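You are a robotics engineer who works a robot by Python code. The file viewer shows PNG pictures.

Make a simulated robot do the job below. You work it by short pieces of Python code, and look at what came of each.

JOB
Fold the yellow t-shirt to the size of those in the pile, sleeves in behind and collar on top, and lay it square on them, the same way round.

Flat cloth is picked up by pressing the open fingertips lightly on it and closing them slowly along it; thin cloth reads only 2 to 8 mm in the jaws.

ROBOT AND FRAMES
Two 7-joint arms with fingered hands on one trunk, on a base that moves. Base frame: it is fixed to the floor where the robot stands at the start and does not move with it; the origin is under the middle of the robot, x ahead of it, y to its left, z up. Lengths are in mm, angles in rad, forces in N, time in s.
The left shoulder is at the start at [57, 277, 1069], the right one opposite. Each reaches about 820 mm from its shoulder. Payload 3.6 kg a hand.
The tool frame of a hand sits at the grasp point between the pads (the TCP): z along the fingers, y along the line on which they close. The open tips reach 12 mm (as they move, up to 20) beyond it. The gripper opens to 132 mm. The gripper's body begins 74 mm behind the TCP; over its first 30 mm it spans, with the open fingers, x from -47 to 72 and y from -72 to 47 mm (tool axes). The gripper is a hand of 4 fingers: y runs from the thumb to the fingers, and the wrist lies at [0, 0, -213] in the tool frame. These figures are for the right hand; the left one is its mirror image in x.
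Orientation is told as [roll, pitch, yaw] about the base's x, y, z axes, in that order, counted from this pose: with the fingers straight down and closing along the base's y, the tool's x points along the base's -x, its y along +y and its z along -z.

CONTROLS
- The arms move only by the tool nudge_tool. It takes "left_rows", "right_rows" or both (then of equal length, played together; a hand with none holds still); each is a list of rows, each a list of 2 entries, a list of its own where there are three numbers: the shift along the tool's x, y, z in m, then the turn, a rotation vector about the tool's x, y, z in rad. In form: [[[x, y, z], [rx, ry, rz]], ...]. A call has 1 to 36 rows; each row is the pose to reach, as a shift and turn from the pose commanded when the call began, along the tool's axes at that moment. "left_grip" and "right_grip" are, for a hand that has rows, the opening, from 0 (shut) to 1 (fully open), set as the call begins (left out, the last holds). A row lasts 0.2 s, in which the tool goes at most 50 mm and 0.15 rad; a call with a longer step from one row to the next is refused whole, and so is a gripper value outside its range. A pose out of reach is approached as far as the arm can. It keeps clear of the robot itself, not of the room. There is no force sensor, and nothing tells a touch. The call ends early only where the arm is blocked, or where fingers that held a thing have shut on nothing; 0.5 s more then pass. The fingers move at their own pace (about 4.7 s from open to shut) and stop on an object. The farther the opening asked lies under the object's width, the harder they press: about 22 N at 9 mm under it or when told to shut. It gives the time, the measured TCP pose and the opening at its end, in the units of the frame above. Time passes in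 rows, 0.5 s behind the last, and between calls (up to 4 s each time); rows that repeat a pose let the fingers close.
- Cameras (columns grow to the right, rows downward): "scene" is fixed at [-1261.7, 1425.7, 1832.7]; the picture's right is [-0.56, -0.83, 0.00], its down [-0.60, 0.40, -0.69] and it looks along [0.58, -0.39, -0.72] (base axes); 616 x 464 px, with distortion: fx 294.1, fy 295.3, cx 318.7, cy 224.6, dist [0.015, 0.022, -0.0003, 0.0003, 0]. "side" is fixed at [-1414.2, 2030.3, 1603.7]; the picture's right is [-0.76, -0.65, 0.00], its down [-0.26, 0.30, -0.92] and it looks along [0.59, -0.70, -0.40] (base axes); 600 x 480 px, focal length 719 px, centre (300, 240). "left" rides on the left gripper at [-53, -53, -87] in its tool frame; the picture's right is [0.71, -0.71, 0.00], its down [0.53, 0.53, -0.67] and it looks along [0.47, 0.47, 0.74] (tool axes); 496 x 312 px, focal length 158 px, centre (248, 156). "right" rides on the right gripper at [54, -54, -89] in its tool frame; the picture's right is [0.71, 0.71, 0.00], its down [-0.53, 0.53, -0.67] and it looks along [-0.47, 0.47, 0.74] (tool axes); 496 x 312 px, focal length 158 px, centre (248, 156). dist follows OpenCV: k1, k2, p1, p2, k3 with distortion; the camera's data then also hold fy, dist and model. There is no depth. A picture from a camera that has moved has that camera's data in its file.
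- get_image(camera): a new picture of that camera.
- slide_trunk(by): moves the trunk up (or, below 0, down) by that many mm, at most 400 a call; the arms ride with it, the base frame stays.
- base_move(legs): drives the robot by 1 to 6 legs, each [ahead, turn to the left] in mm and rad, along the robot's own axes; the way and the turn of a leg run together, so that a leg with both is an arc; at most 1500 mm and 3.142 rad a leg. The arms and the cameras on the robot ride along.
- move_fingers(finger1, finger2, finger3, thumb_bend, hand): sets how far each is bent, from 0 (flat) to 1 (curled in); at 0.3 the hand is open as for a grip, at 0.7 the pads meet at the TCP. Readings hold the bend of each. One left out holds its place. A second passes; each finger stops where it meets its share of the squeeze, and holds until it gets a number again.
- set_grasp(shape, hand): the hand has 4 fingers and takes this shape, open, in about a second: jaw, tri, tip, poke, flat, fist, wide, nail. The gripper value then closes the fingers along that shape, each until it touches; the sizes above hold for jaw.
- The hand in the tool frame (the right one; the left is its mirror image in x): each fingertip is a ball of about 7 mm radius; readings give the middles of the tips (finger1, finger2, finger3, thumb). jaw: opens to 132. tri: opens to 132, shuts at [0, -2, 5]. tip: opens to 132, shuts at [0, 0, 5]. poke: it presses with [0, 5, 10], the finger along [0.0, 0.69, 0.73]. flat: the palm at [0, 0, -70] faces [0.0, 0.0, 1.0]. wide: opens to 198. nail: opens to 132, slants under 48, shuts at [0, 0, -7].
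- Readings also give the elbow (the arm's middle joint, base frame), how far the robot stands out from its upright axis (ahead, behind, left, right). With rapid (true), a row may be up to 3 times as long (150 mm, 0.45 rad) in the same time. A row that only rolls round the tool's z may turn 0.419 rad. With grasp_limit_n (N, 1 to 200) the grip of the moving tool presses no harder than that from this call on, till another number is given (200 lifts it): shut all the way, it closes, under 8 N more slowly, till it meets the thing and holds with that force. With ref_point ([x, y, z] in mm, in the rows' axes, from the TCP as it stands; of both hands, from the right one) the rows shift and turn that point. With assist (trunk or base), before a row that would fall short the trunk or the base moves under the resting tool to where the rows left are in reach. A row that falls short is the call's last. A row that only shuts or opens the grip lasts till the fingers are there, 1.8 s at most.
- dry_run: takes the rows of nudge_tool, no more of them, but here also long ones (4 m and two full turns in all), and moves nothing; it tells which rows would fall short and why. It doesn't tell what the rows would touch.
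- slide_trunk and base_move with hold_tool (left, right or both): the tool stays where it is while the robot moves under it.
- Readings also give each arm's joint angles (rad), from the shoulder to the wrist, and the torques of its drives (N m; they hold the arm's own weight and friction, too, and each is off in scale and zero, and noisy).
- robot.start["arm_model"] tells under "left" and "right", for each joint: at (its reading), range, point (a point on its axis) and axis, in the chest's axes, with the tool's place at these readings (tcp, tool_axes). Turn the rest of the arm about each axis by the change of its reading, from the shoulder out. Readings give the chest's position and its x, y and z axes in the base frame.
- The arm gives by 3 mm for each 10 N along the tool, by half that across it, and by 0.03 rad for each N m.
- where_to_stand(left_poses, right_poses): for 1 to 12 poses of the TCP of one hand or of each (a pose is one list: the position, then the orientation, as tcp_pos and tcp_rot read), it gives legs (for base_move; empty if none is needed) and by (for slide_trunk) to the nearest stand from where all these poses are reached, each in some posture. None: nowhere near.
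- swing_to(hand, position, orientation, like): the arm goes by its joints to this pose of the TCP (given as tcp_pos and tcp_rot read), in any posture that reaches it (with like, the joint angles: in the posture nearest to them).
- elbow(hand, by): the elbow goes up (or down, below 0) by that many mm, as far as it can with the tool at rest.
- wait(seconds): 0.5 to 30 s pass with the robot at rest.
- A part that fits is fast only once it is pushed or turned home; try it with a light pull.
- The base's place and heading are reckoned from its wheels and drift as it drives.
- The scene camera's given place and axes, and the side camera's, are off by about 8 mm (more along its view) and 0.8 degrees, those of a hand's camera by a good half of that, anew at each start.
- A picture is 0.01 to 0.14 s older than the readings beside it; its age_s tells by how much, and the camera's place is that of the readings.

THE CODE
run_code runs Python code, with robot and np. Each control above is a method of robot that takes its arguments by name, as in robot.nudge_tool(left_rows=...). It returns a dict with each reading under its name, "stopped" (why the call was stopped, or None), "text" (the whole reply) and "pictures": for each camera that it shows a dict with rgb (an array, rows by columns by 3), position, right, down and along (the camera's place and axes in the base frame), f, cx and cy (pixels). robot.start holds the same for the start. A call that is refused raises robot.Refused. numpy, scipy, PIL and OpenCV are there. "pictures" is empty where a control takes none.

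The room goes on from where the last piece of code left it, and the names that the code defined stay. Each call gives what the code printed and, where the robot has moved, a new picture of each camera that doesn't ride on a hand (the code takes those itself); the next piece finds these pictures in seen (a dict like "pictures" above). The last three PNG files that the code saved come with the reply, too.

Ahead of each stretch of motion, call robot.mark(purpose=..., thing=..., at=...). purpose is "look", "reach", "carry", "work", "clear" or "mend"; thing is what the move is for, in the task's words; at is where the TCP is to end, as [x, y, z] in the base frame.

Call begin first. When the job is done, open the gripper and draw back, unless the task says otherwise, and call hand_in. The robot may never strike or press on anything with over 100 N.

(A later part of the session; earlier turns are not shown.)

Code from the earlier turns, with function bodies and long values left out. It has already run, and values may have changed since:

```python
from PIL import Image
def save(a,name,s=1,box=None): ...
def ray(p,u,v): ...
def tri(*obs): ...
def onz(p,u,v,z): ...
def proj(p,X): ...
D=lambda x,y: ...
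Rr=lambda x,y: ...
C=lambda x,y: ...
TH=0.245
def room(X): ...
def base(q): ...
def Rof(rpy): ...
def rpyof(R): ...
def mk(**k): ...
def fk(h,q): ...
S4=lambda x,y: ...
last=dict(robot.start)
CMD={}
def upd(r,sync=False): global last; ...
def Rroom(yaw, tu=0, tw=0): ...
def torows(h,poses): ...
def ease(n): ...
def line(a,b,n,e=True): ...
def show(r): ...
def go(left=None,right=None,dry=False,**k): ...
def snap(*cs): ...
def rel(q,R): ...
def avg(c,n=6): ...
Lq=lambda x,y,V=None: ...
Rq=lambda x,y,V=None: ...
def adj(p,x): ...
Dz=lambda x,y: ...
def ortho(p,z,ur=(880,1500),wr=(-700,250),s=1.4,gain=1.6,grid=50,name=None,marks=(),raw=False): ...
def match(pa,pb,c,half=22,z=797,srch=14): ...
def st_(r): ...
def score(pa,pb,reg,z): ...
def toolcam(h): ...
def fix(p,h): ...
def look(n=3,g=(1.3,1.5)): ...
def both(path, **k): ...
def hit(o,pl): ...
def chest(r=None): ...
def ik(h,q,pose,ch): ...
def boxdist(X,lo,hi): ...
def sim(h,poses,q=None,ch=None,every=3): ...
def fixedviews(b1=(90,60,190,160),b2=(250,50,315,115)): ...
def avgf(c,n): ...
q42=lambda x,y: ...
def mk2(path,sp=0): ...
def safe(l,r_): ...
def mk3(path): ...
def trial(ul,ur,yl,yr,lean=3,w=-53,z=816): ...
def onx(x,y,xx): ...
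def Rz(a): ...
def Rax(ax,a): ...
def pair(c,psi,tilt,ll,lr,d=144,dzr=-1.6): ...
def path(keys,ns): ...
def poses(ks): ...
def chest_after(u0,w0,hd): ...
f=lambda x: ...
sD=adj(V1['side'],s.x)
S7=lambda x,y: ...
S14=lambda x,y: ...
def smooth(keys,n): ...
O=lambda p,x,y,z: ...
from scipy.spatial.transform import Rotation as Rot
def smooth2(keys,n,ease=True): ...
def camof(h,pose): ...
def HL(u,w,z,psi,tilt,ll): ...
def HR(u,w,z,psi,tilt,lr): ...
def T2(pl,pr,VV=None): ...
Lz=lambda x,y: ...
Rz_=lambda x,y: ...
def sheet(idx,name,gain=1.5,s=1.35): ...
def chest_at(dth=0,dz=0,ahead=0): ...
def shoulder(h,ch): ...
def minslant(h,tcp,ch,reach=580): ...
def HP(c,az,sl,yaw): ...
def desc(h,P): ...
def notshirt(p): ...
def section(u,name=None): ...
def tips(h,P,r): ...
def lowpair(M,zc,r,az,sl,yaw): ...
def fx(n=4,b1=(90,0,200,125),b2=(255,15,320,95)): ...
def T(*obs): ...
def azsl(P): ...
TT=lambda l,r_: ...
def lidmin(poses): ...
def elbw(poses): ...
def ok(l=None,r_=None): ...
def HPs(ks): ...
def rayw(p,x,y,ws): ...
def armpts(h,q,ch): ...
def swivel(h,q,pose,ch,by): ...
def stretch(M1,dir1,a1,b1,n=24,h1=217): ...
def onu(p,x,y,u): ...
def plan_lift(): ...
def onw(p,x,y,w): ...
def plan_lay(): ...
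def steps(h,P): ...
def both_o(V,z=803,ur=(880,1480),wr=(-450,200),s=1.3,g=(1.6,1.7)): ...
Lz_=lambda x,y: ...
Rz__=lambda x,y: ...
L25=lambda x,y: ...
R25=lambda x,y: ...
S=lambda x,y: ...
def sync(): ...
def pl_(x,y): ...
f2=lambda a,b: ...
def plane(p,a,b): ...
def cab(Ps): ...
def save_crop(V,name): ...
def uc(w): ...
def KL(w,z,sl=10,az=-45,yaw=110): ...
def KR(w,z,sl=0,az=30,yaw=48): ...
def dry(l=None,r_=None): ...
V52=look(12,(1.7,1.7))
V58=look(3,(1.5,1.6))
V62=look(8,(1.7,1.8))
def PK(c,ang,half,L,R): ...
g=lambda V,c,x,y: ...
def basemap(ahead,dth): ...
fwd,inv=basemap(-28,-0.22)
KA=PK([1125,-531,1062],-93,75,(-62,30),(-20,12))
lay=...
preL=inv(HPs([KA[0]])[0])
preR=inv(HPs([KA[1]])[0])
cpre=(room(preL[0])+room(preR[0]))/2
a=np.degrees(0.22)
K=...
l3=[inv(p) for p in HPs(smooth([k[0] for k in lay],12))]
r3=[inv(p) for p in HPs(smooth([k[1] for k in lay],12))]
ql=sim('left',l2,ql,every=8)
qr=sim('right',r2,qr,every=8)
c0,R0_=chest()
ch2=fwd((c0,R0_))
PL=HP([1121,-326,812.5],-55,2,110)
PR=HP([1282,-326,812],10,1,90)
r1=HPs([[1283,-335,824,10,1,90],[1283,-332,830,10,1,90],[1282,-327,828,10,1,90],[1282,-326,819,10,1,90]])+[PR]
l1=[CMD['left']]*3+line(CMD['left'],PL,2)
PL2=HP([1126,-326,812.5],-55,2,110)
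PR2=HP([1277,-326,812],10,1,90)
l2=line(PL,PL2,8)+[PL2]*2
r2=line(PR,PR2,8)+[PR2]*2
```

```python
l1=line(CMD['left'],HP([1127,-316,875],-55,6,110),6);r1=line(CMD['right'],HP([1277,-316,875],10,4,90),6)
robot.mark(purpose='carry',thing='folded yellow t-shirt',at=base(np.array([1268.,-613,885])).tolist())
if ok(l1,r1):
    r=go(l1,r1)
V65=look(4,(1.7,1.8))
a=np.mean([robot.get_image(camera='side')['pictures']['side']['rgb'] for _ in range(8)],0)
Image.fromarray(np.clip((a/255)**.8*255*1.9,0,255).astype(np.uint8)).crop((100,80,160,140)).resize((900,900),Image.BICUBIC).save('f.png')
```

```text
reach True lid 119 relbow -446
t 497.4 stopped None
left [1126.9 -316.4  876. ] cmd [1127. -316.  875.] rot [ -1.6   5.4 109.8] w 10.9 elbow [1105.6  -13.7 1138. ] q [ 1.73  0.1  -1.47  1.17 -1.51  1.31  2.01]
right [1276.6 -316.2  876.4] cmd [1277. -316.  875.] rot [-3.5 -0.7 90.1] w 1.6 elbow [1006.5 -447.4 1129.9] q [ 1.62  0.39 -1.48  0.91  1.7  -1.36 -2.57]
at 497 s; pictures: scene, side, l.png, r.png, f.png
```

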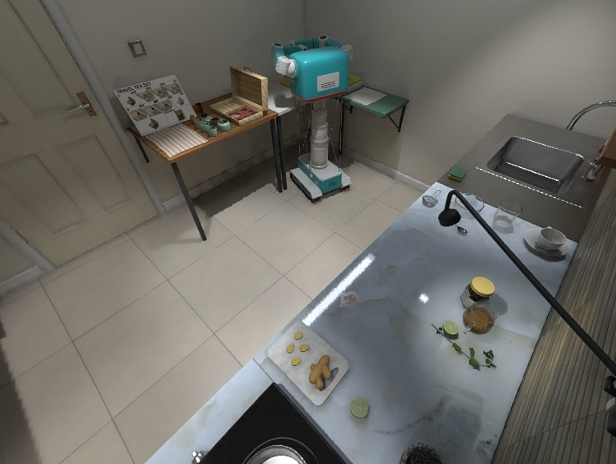

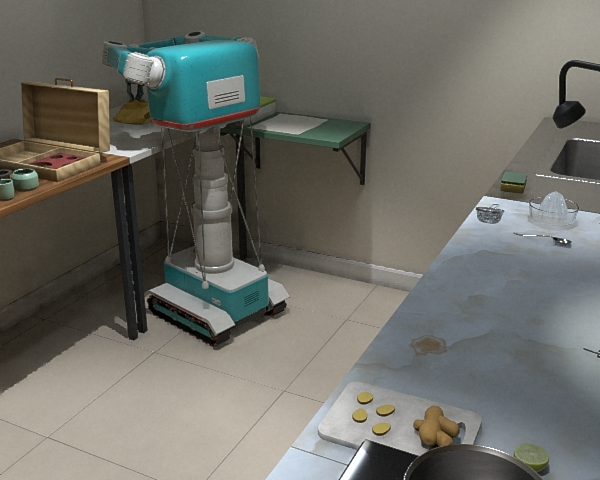

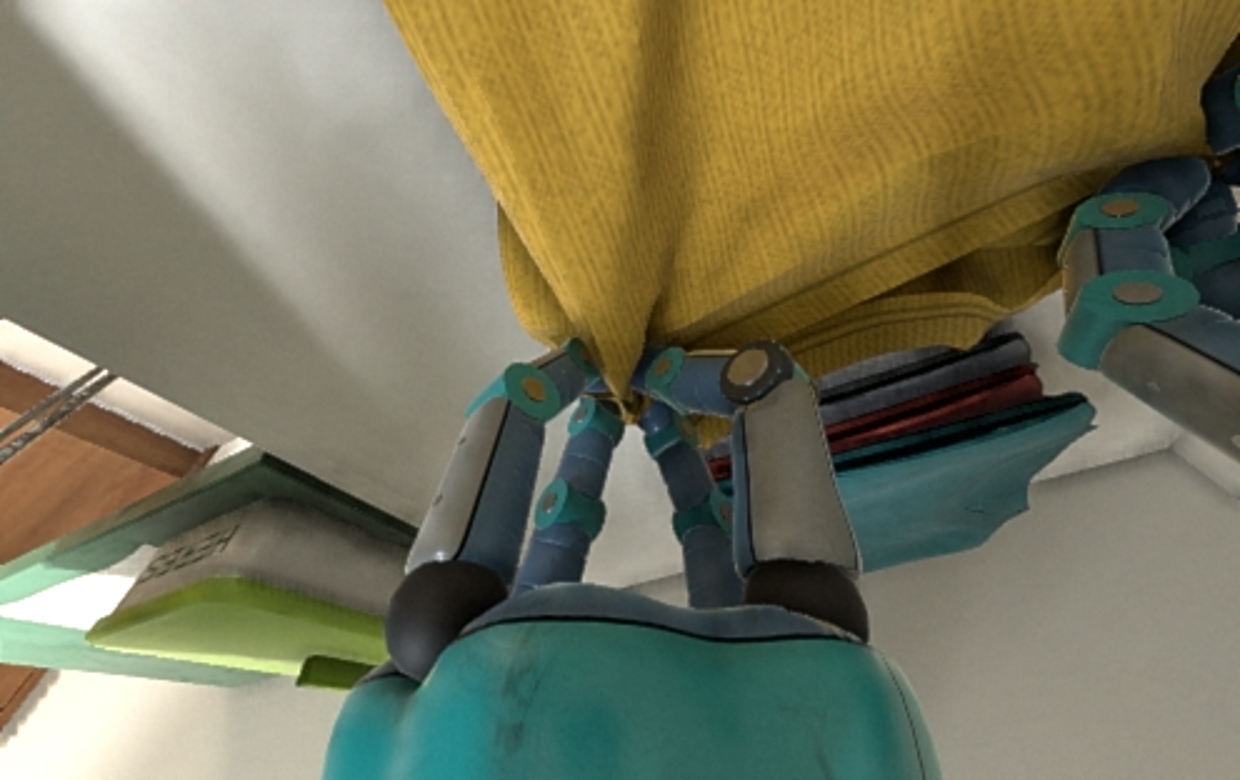

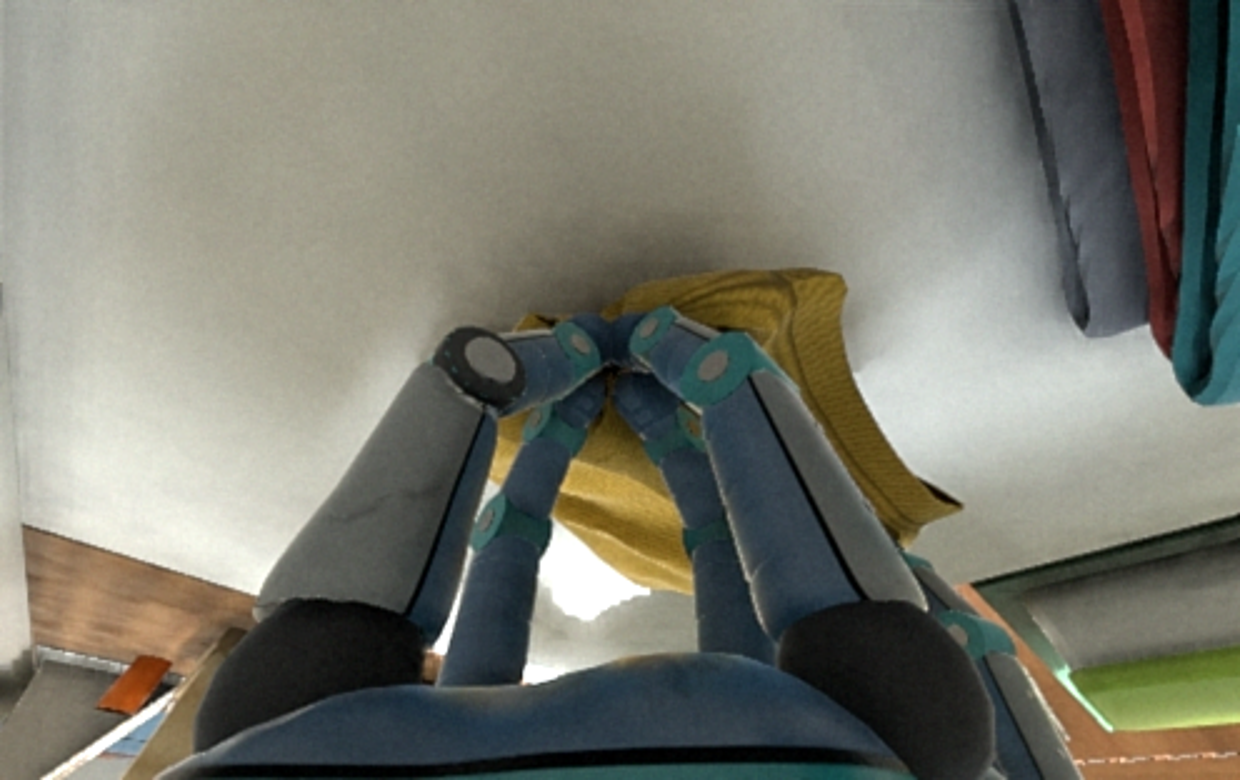

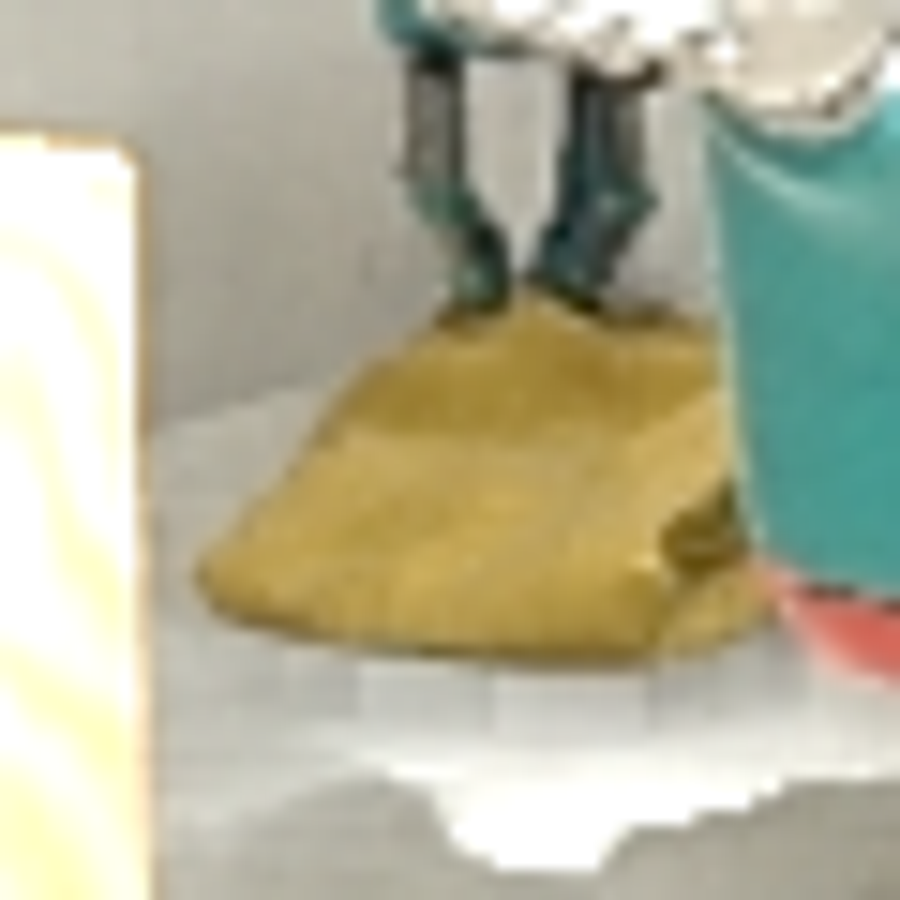

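```python
def PK(c,ang,half,L,R,tw=0):
    v=np.array([np.cos(np.radians(ang)),np.sin(np.radians(ang)),0])*half;c=np.array(c,float)
    return [*(c-v),L[0],L[1],110+ang],[*(c+v),R[0],R[1],90+ang+tw]
fwd,inv=basemap(-28,-0.22);a=np.degrees(0.22)
KA=PK([1130,-520,1062],-93,75,(-62,30),(-20,12),-10)
cpre=(room(inv(HPs([KA[0]])[0])[0])+room(inv(HPs([KA[1]])[0])[0]))/2;print(cpre)
K=[PK([1202,-316,875],0,75,(-55,6),(10,4)),PK([1203,-305,975],-8,75,(-55,13),(10,10)),PK([1215,-355,1048],-40,75,(-53,22),(3,14),-4),PK(cpre,-93+a,75,(-62+a,30),(-20+a,12),-10)]
l2=HPs(smooth([k[0] for k in K],26));r2=HPs(smooth([k[1] for k in K],26))
print(steps('left',l2),steps('right',r2))
if ok(l2,r2):
    r=go(l2,r2)
V66=look(4,(1.7,1.8))
fx()
```

```text
[1238.7  -439.35 1062.  ]
(np.float64(15.5), np.float64(0.116)) (np.float64(21.0), np.float64(0.128))
reach True lid 120 relbow -566
t 503.1 stopped None
left [1225.6 -365.9 1062.1] cmd [1226.2 -365.4 1062. ] rot [-29.5  -5.6  31.1] w 10.5 elbow [1099.2   -2.7 1216.9] q [ 1.94  0.2  -1.31  1.   -1.61  1.23  0.46]
right [1251.4 -513.1 1063. ] cmd [1251.2 -513.3 1062. ] rot [ -1.5 -11.8  -0.1] w 2.0 elbow [ 925.5 -565.4 1235. ] q [ 1.83  0.92 -1.49  1.1   1.81 -1.48 -1.26]
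at 504 s; pictures: scene, side, l.png, r.png, f.png
```

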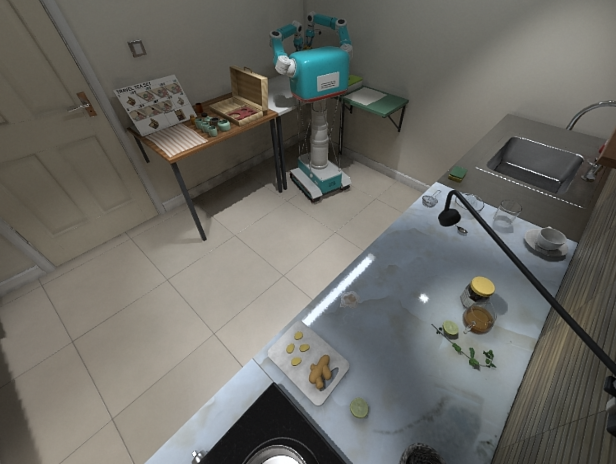

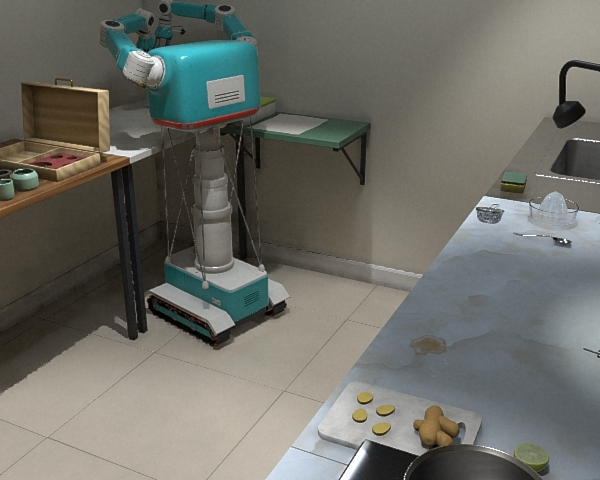

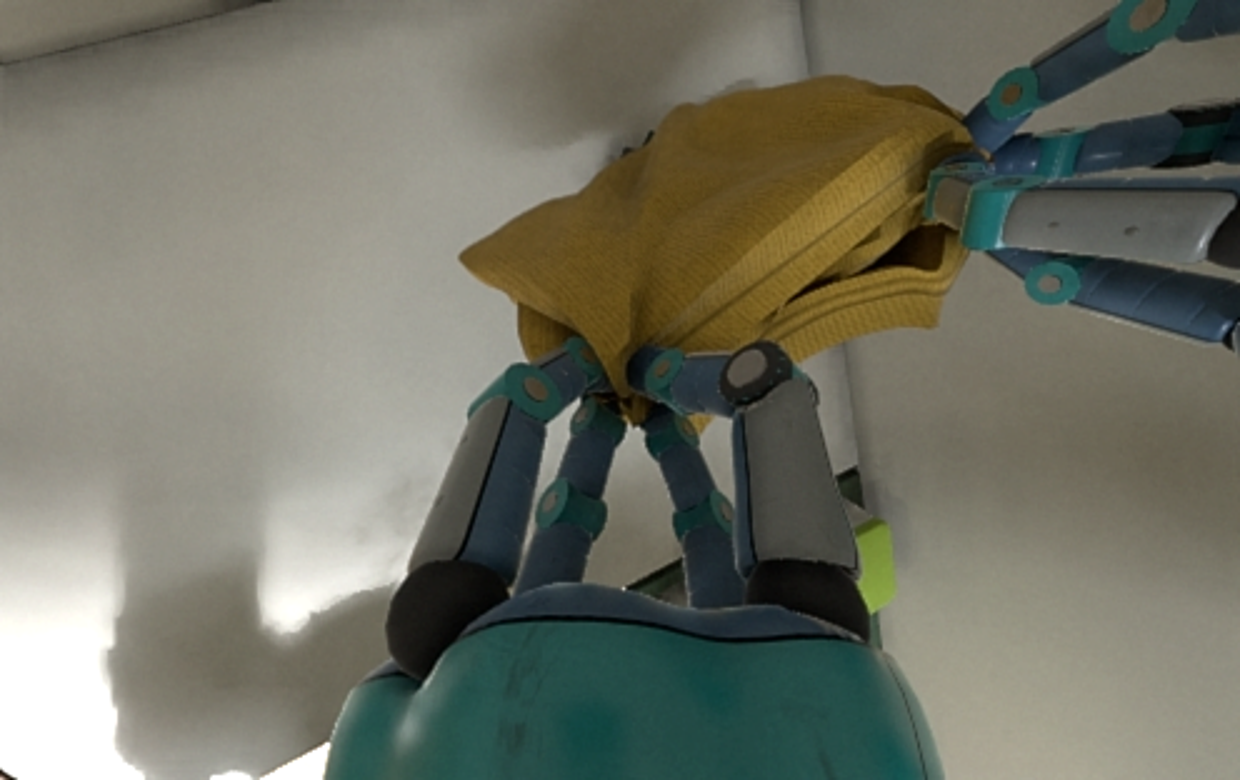

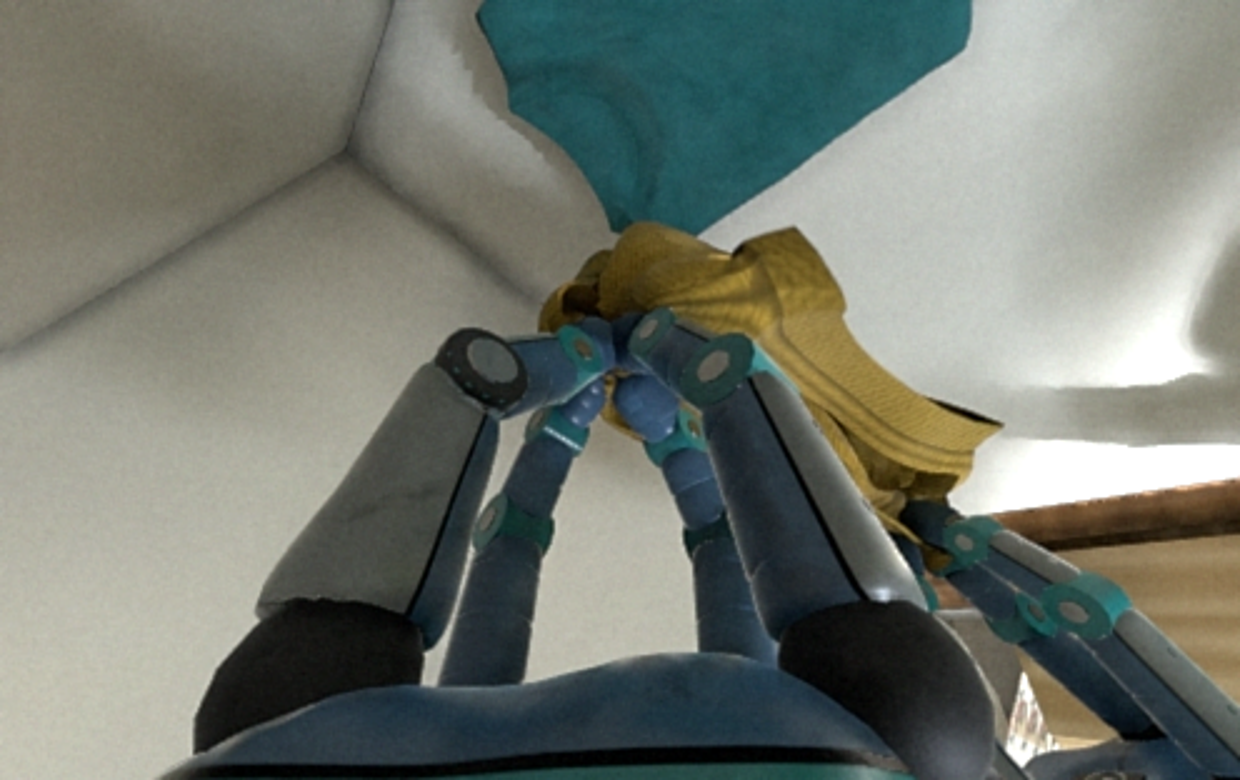

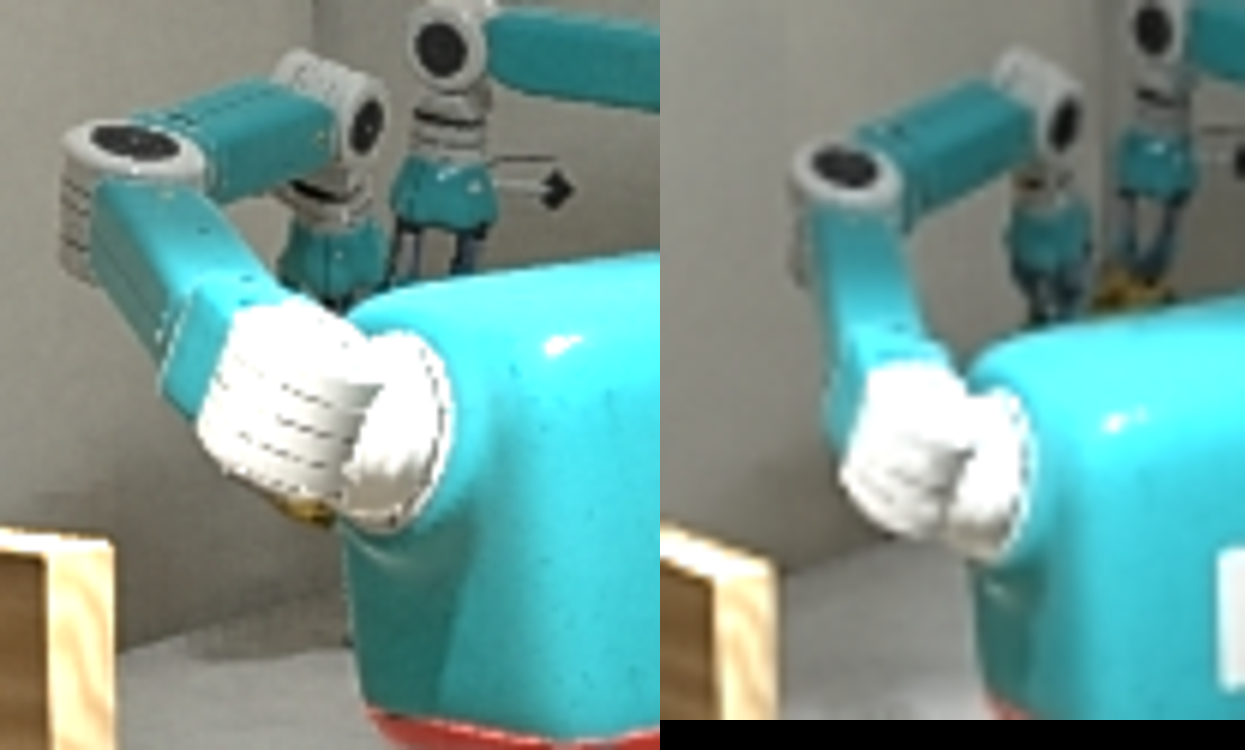

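```python
L,R=V66['left'],V66['right']
print('bottom corner',T((L,460/2.5,260/2.5),(sD,90+312/6,520/6)))
for z in (880,900,920,940):print(z,room(onz(L,460/2.5,260/2.5,z)),room(onz(L,680/2.5,105/2.5,z)),room(onz(L,840/2.5,76/2.5,z)))
print('collar tips',T((L,938/2.5,326/2.5),(R,797/2.5,228/2.5)),T((L,703/2.5,432/2.5),(R,1003/2.5,425/2.5)))
ortho(R,848,(1050,1500),(-720,-380),2,2.2,50,'o.png')
for p in [(965,50),(697,235),(615,232),(510,108),(476,15)]:print(p,room(onz(R,p[0]/2.5,p[1]/2.5,848)))
print('corner of walls',room(onz(R,347/2.5,150/2.5,799)),room(onz(R,392/2.5,5/2.5,799)))
```

```text
bottom corner (array([1272., -338.,  930.]), [15.5, 15.5])
880 [1286.9 -325.3  880. ] [1333.6 -505.   880. ] [1320.2 -638.5  880. ]
900 [1285.7 -326.7  900. ] [1329.3 -494.3  900. ] [1316.7 -618.8  900. ]
920 [1284.6 -328.2  920. ] [1325.  -483.6  920. ] [1313.3 -599.   920. ]
940 [1283.4 -329.6  940. ] [1320.6 -472.9  940. ] [1309.9 -579.2  940. ]
collar tips (array([1195., -510., 1049.]), [5.4, 5.4]) (array([1185., -398., 1035.]), [1.4, 1.4])
(965, 50) [1128.2 -435.8  848. ]
(697, 235) [1288.2 -445.1  848. ]
(615, 232) [1333.5 -487.6  848. ]
(510, 108) [1324.4 -589.4  848. ]
(476, 15) [1300.3 -626.6  848. ]
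corner of walls [1481.9 -681.   799. ] [1357.1 -682.7  799. ]
at 504 s; pictures: o.png
```

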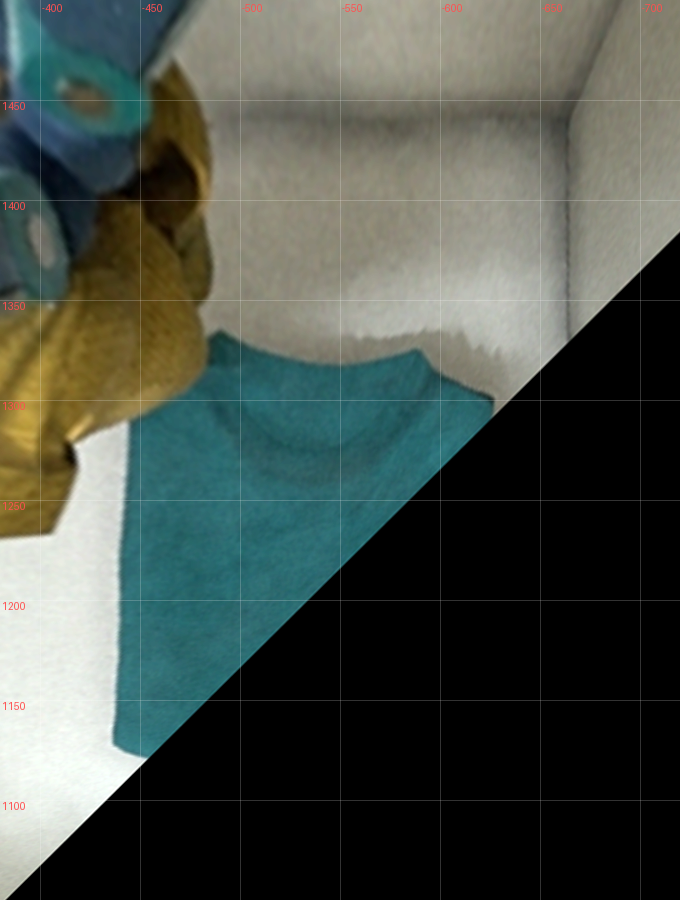

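```python
r=robot.base_move(legs=[[-28,-0.22]])
upd(r);sync();show(r);print(r['stopped'],room(np.array(list(r['robot x, y, heading'][:2])+[0.])),r['robot x, y, heading'][2]-TH,r['trunk travel left (down, up)'])
V67=look(4,(1.7,1.8))
both_o(V67,848,(1000,1500),(-720,-350),1.7,(1.9,2.2))
```

```text
t 505.4 stopped None
left [1130.4 -449.  1062.3] cmd [1130.4 -449.  1061.5] rot [-29.5  -5.6  18.4] w 10.5 elbow [1087.3  -66.7 1217.9] q [ 1.94  0.2  -1.31  1.   -1.61  1.23  0.46]
right [1123.  -598.1 1062.5] cmd [1123.  -598.1 1061.7] rot [ -1.5 -11.8 -12.8] w 2.0 elbow [ 792.7 -577.4 1234.9] q [ 1.83  0.92 -1.49  1.11  1.81 -1.48 -1.26]
None [704.  -71.8   0. ] -0.482 [-386.0, 290.0]
at 506 s; pictures: scene, side, l.png, r.png, o.png
```

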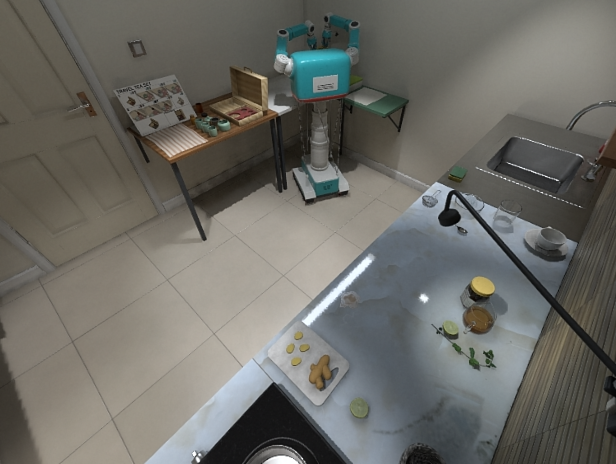

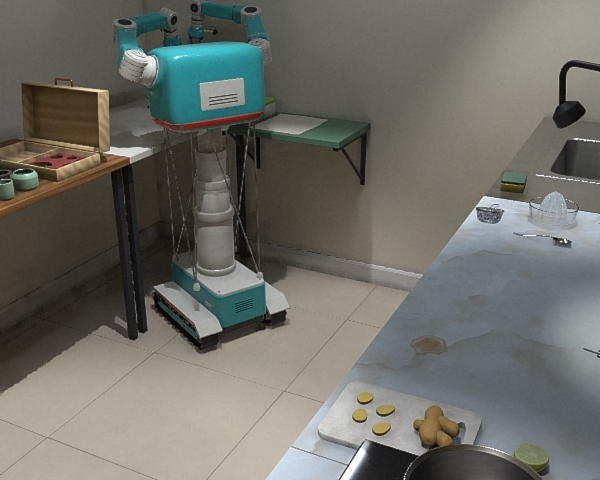

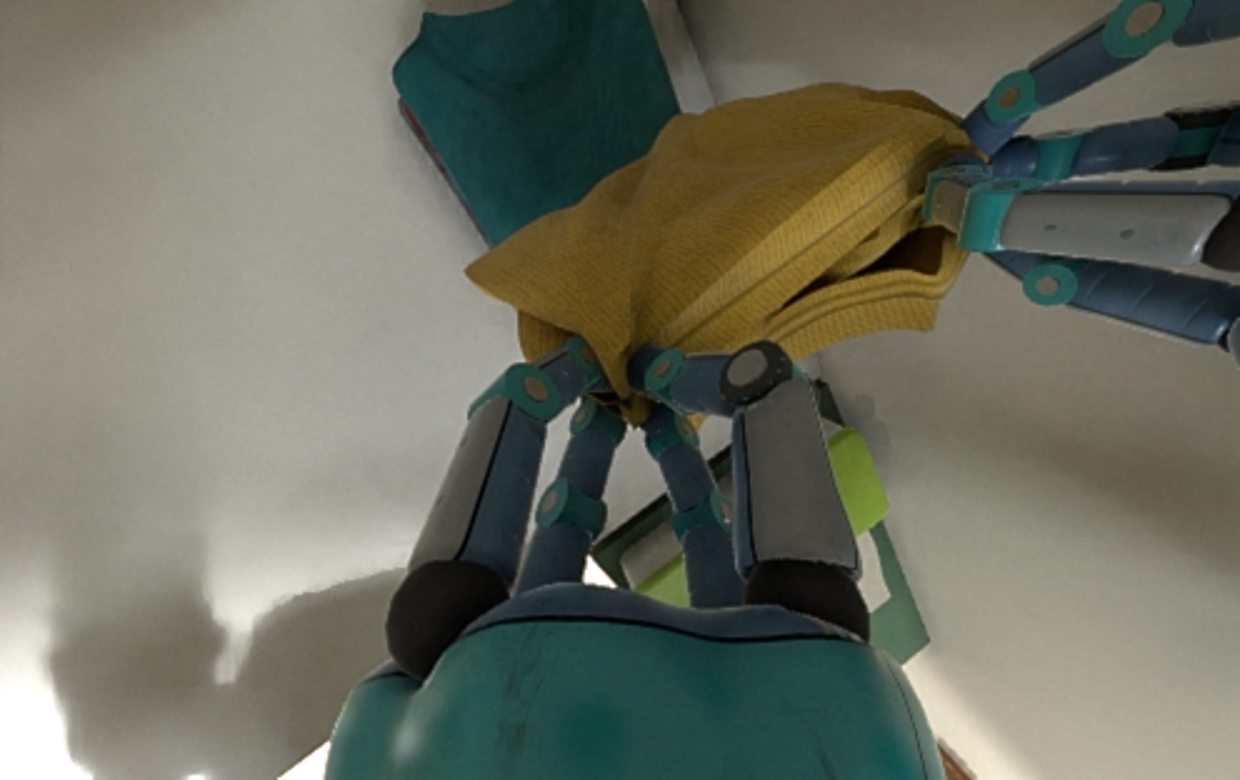

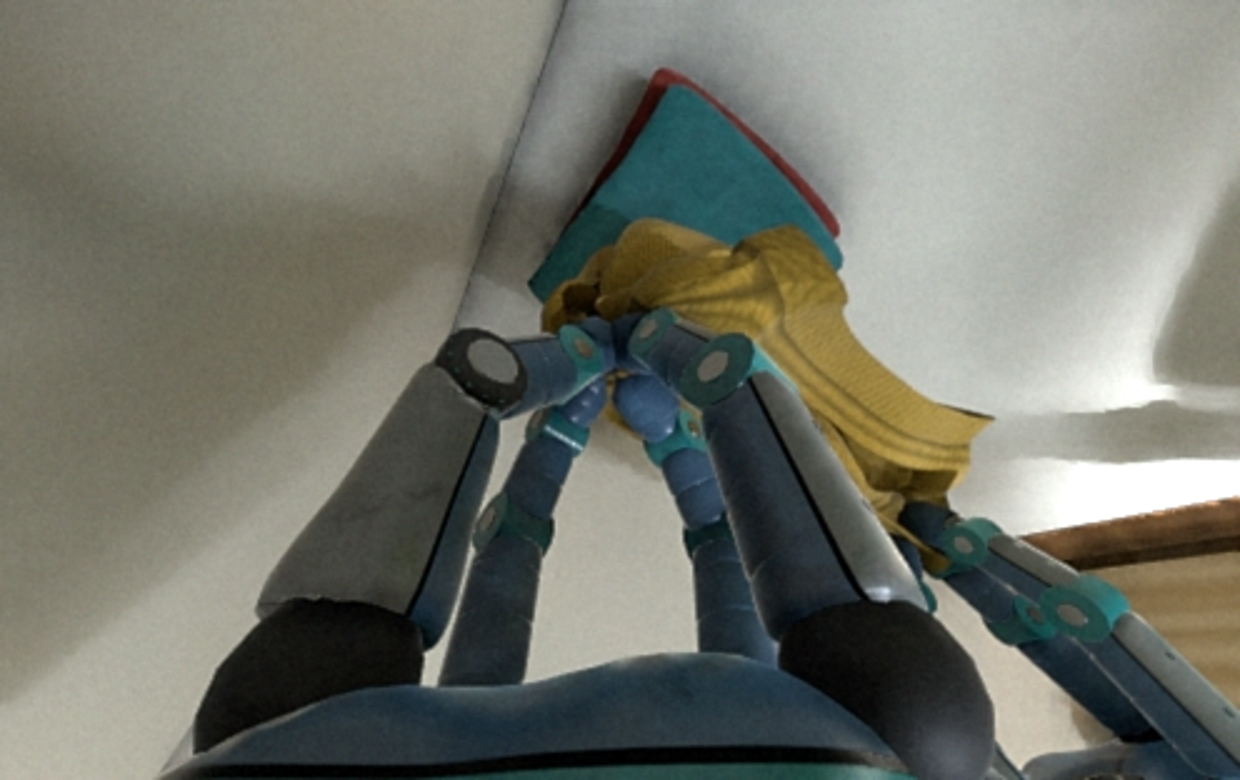

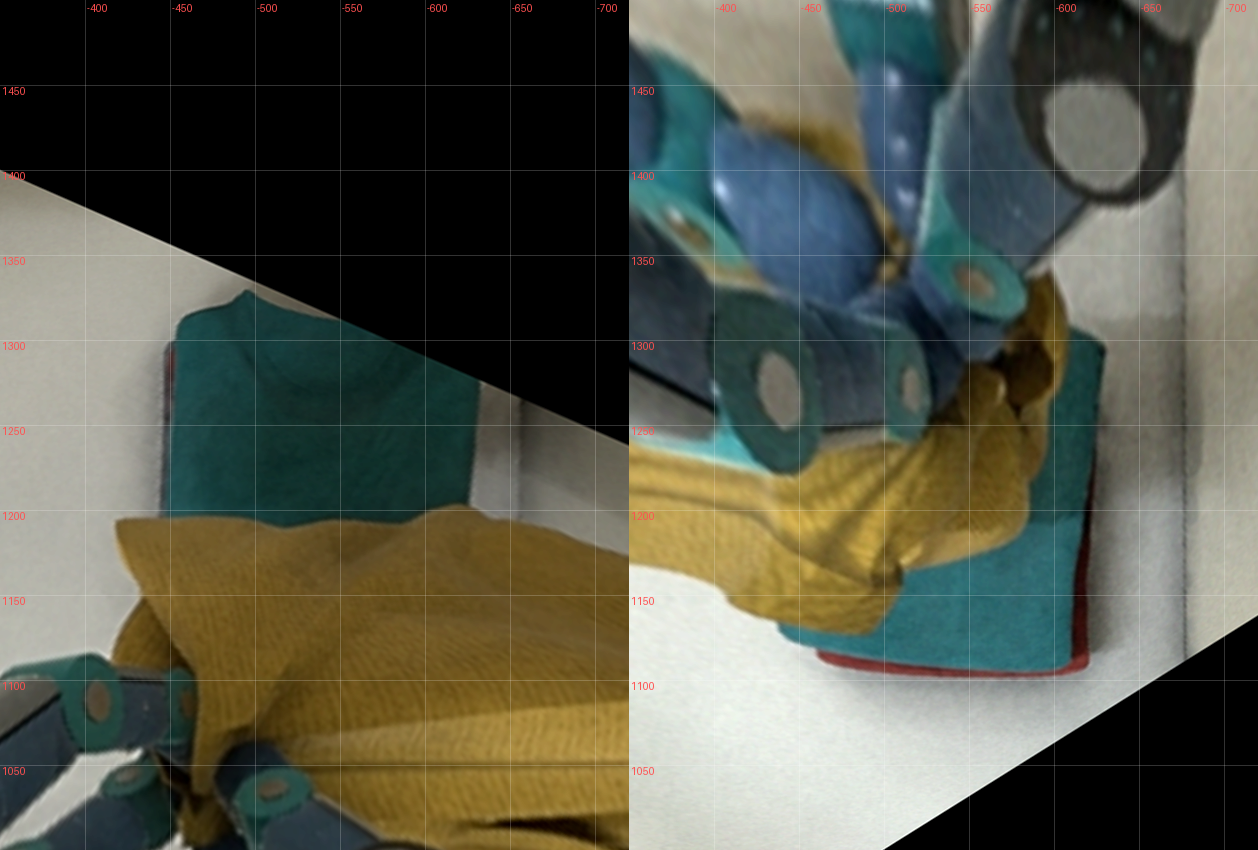

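```python
pl=room(CMD['left'][0]);pr=room(CMD['right'][0])
k0=([*pl,-62,30,17],[*pr,-20,12,-13])
k1=PK([1052,-528,1030],-95,75,(-97,28),(-20,-8),-12)
l1=HPs(smooth([k0[0],k1[0]],9));r1=HPs(smooth([k0[1],k1[1]],9))
print(steps('left',l1),steps('right',r1));sim('left',l1,every=9);sim('right',r1,every=9);desc('right',r1[-1])
if ok(l1,r1):
    r=go(l1,r1)
V68=look(4,(1.7,1.8))
both_o(V68,848,(950,1400),(-720,-350),1.7,(1.9,2.2))
```

```text
(np.float64(13.0), np.float64(0.05)) (np.float64(13.9), np.float64(0.059))
left 8 q [ 1.83  0.18 -1.21  1.08 -1.47  1.19  0.46] minmargin 0.58 j2 err 0.000 elbow [1097.  -68. 1184.] wrist [1071. -354. 1218.] lid 330
right 8 q [ 1.78  0.95 -1.54  1.1   1.94 -1.74 -1.26] minmargin 0.27 j6 err 0.000 elbow [ 786. -588. 1222.] wrist [1073. -613. 1241.] lid 852
right z [-0.13  0.05 -0.99] cam [ 990. -643. 1124.] wrist [1073. -613. 1241.] tips30 [[1016.0, -594.0, 1029.0], [1054.0, -574.0, 1025.0], [1073.0, -611.0, 1021.0], [1036.0, -631.0, 1025.0]]
reach True lid 117 relbow -588
t 509.1 stopped None
left [1058.3 -452.9 1031.3] cmd [1058.5 -453.3 1030. ] rot [-26.4  10.   12.7] w 10.5 elbow [1096.7  -66.  1187.3] q [ 1.83  0.19 -1.21  1.09 -1.48  1.19  0.47]
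right [1045.3 -603.2 1030.8] cmd [1045.5 -602.7 1030. ] rot [  0.3   7.8 -17. ] w 2.0 elbow [ 783.3 -589.5 1219.9] q [ 1.77  0.96 -1.51  1.11  1.93 -1.75 -1.25]
at 509 s; pictures: scene, side, l.png, r.png, o.png
```

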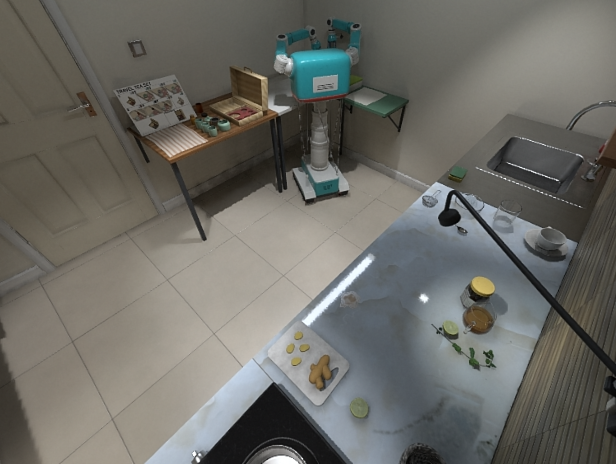

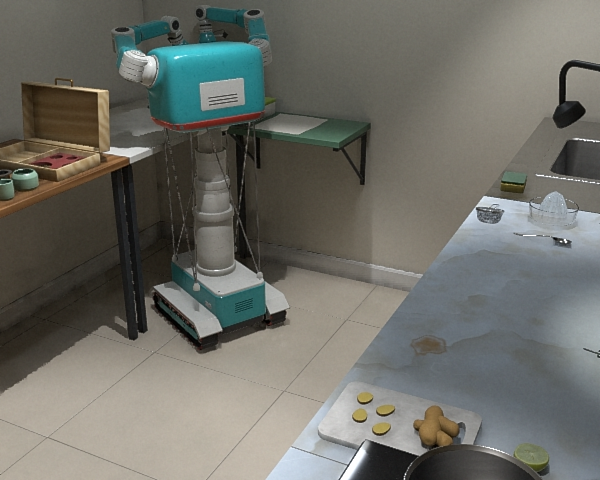

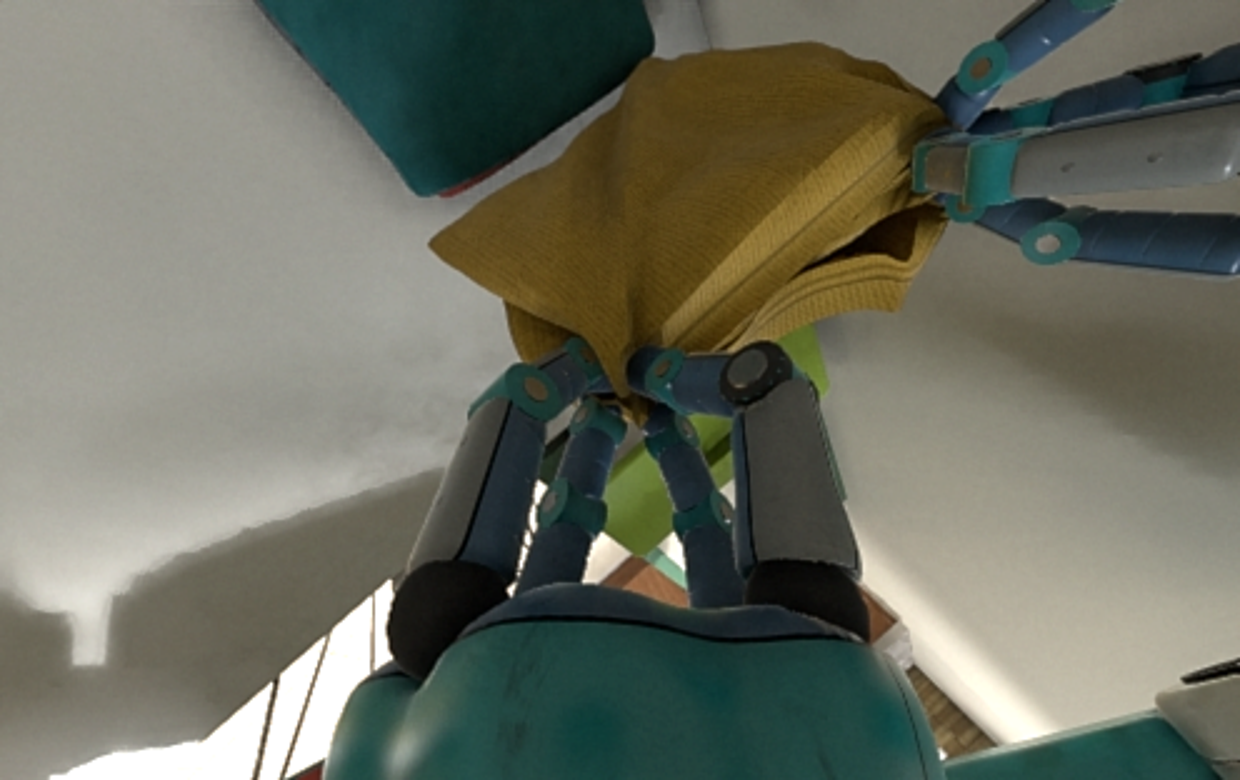

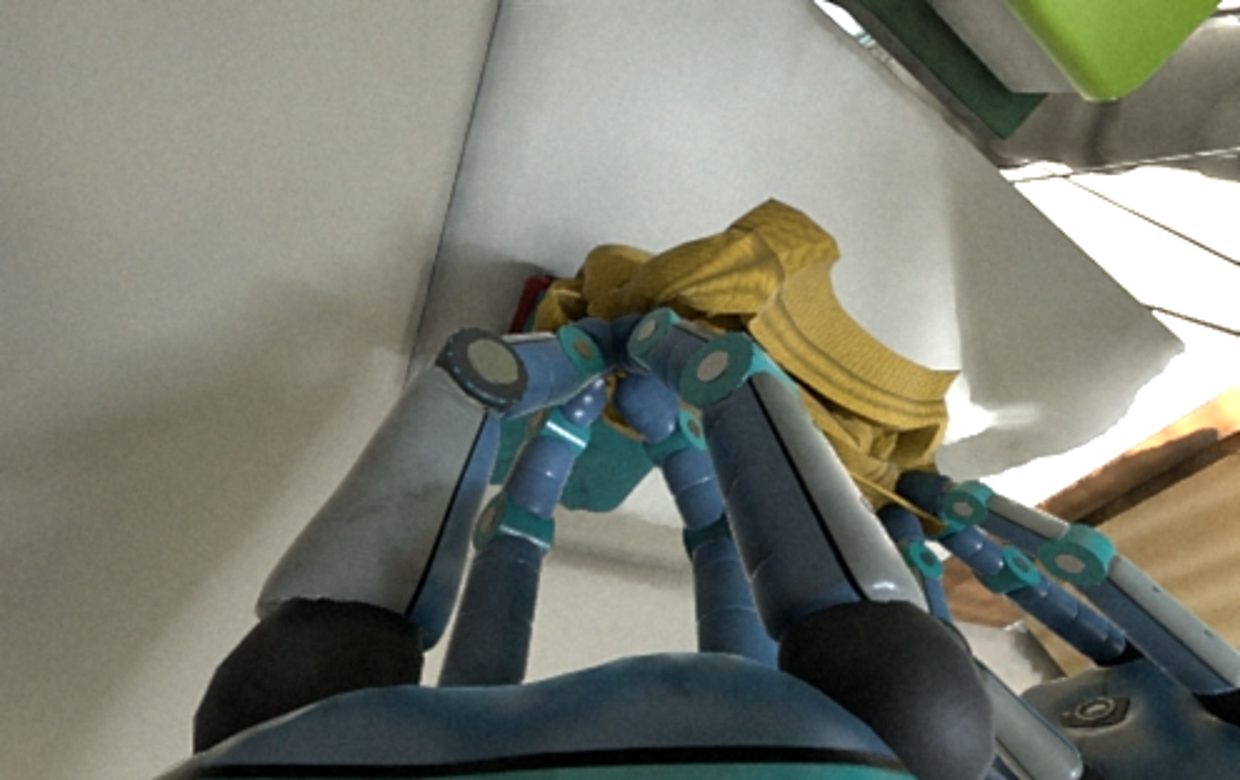

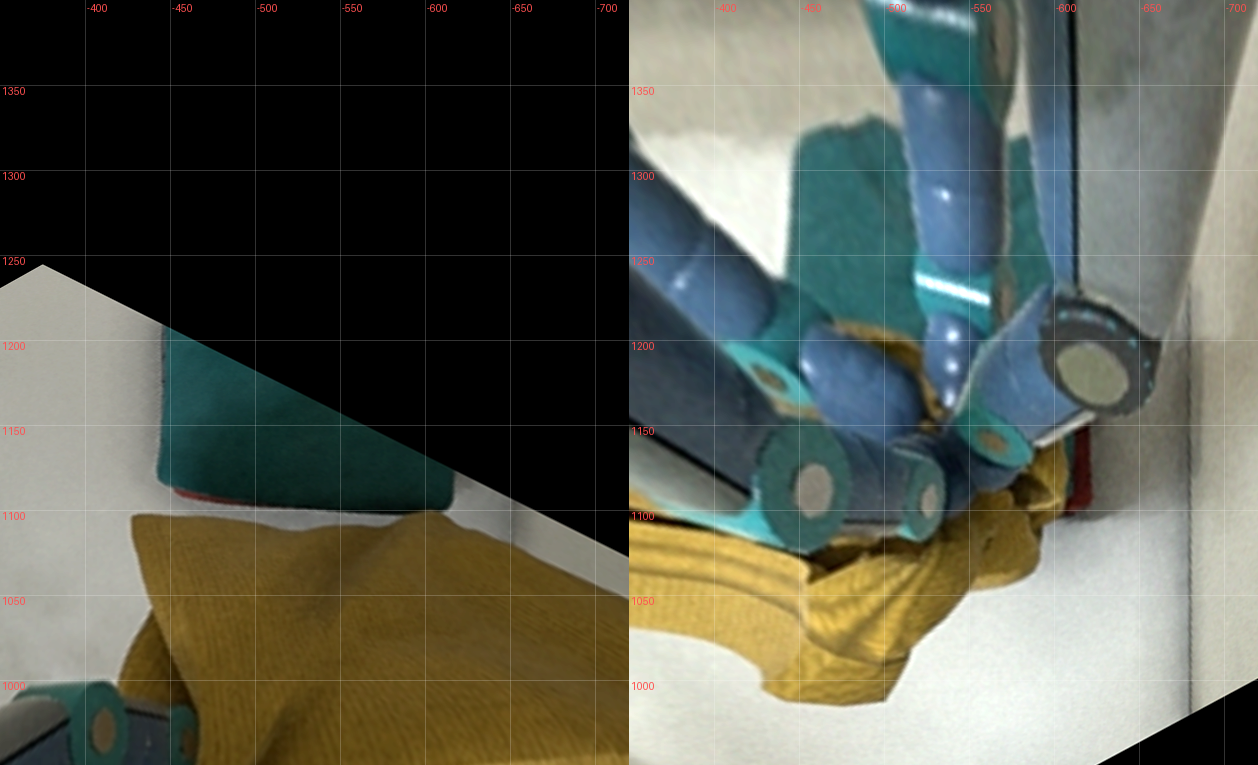

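```python
ks=[k1,PK([1050,-528,988],-95,75,(-97,29),(-20,-6),-12),PK([1110,-532,970],-95,75,(-76,30),(-20,7),-12),PK([1172,-537,942],-95,75,(-64,37),(-20,20),-12)]
l1=HPs(smooth([k[0] for k in ks],16));r1=HPs(smooth([k[1] for k in ks],16))
print(steps('left',l1),steps('right',r1));sim('left',l1,every=5);sim('right',r1,every=5);desc('right',r1[-1])
robot.mark(purpose='carry',thing='folded yellow t-shirt onto the pile',at=base(np.array([1240.,-615,905])).tolist())
if ok(l1,r1):
    r=go(l1,r1)
V69=look(4,(1.9,1.8))
both_o(V69,855,(1000,1400),(-720,-350),1.7,(1.9,2.2))
```

```text
(np.float64(19.7), np.float64(0.059)) (np.float64(19.7), np.float64(0.071))
left 4 q [ 1.77  0.18 -1.24  1.13 -1.51  1.12  0.49] minmargin 0.58 j2 err 0.000 elbow [1103.  -65. 1166.] wrist [1068. -352. 1185.] lid 322
left 9 q [ 1.76  0.18 -1.35  1.06 -1.66  1.05  0.47] minmargin 0.58 j2 err 0.000 elbow [1104.  -65. 1160.] wrist [1092. -354. 1153.] lid 320
left 14 q [ 1.71  0.19 -1.43  1.01 -1.81  0.91  0.47] minmargin 0.59 j2 err 0.000 elbow [1110.  -60. 1143.] wrist [1121. -348. 1114.] lid 311
left 15 q [ 1.71  0.19 -1.44  1.01 -1.81  0.91  0.47] minmargin 0.59 j2 err 0.000 elbow [1110.  -60. 1142.] wrist [1122. -347. 1112.] lid 311
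right 4 q [ 1.71  0.99 -1.52  1.19  1.91 -1.67 -1.22] minmargin 0.33 j6 err 0.000 elbow [ 776. -599. 1207.] wrist [1065. -612. 1209.] lid 851
right 9 q [ 1.67  0.93 -1.51  1.18  1.77 -1.39 -1.18] minmargin 0.62 j6 err 0.000 elbow [ 791. -594. 1190.] wrist [1080. -597. 1180.] lid 846
right 14 q [ 1.62  0.85 -1.52  1.13  1.64 -1.15 -1.14] minmargin 0.86 j6 err 0.000 elbow [ 808. -585. 1170.] wrist [1096. -587. 1144.] lid 835
right 15 q [ 1.61  0.85 -1.52  1.12  1.64 -1.14 -1.14] minmargin 0.87 j6 err 0.000 elbow [ 809. -585. 1169.] wrist [1097. -587. 1142.] lid 834
right z [ 0.32 -0.12 -0.94] cam [1073. -638. 1007.] wrist [1097. -587. 1142.] tips30 [[1140.0, -604.0, 927.0], [1176.0, -584.0, 937.0], [1194.0, -620.0, 948.0], [1158.0, -641.0, 938.0]]
reach True lid 115 relbow -601
t 513.1 stopped None
left [1178.4 -462.2  942.9] cmd [1178.5 -462.3  942. ] rot [-36.3  -6.3  17.1] w 10.5 elbow [1110.8  -59.3 1144. ] q [ 1.71  0.19 -1.43  1.01 -1.81  0.91  0.47]
right [1165.  -611.5  942.8] cmd [1165.5 -611.7  942. ] rot [ -1.3 -19.9 -16.8] w 2.0 elbow [ 808.4 -584.5 1173.9] q [ 1.63  0.85 -1.53  1.13  1.65 -1.14 -1.13]
at 513 s; pictures: scene, side, l.png, r.png, o.png
```

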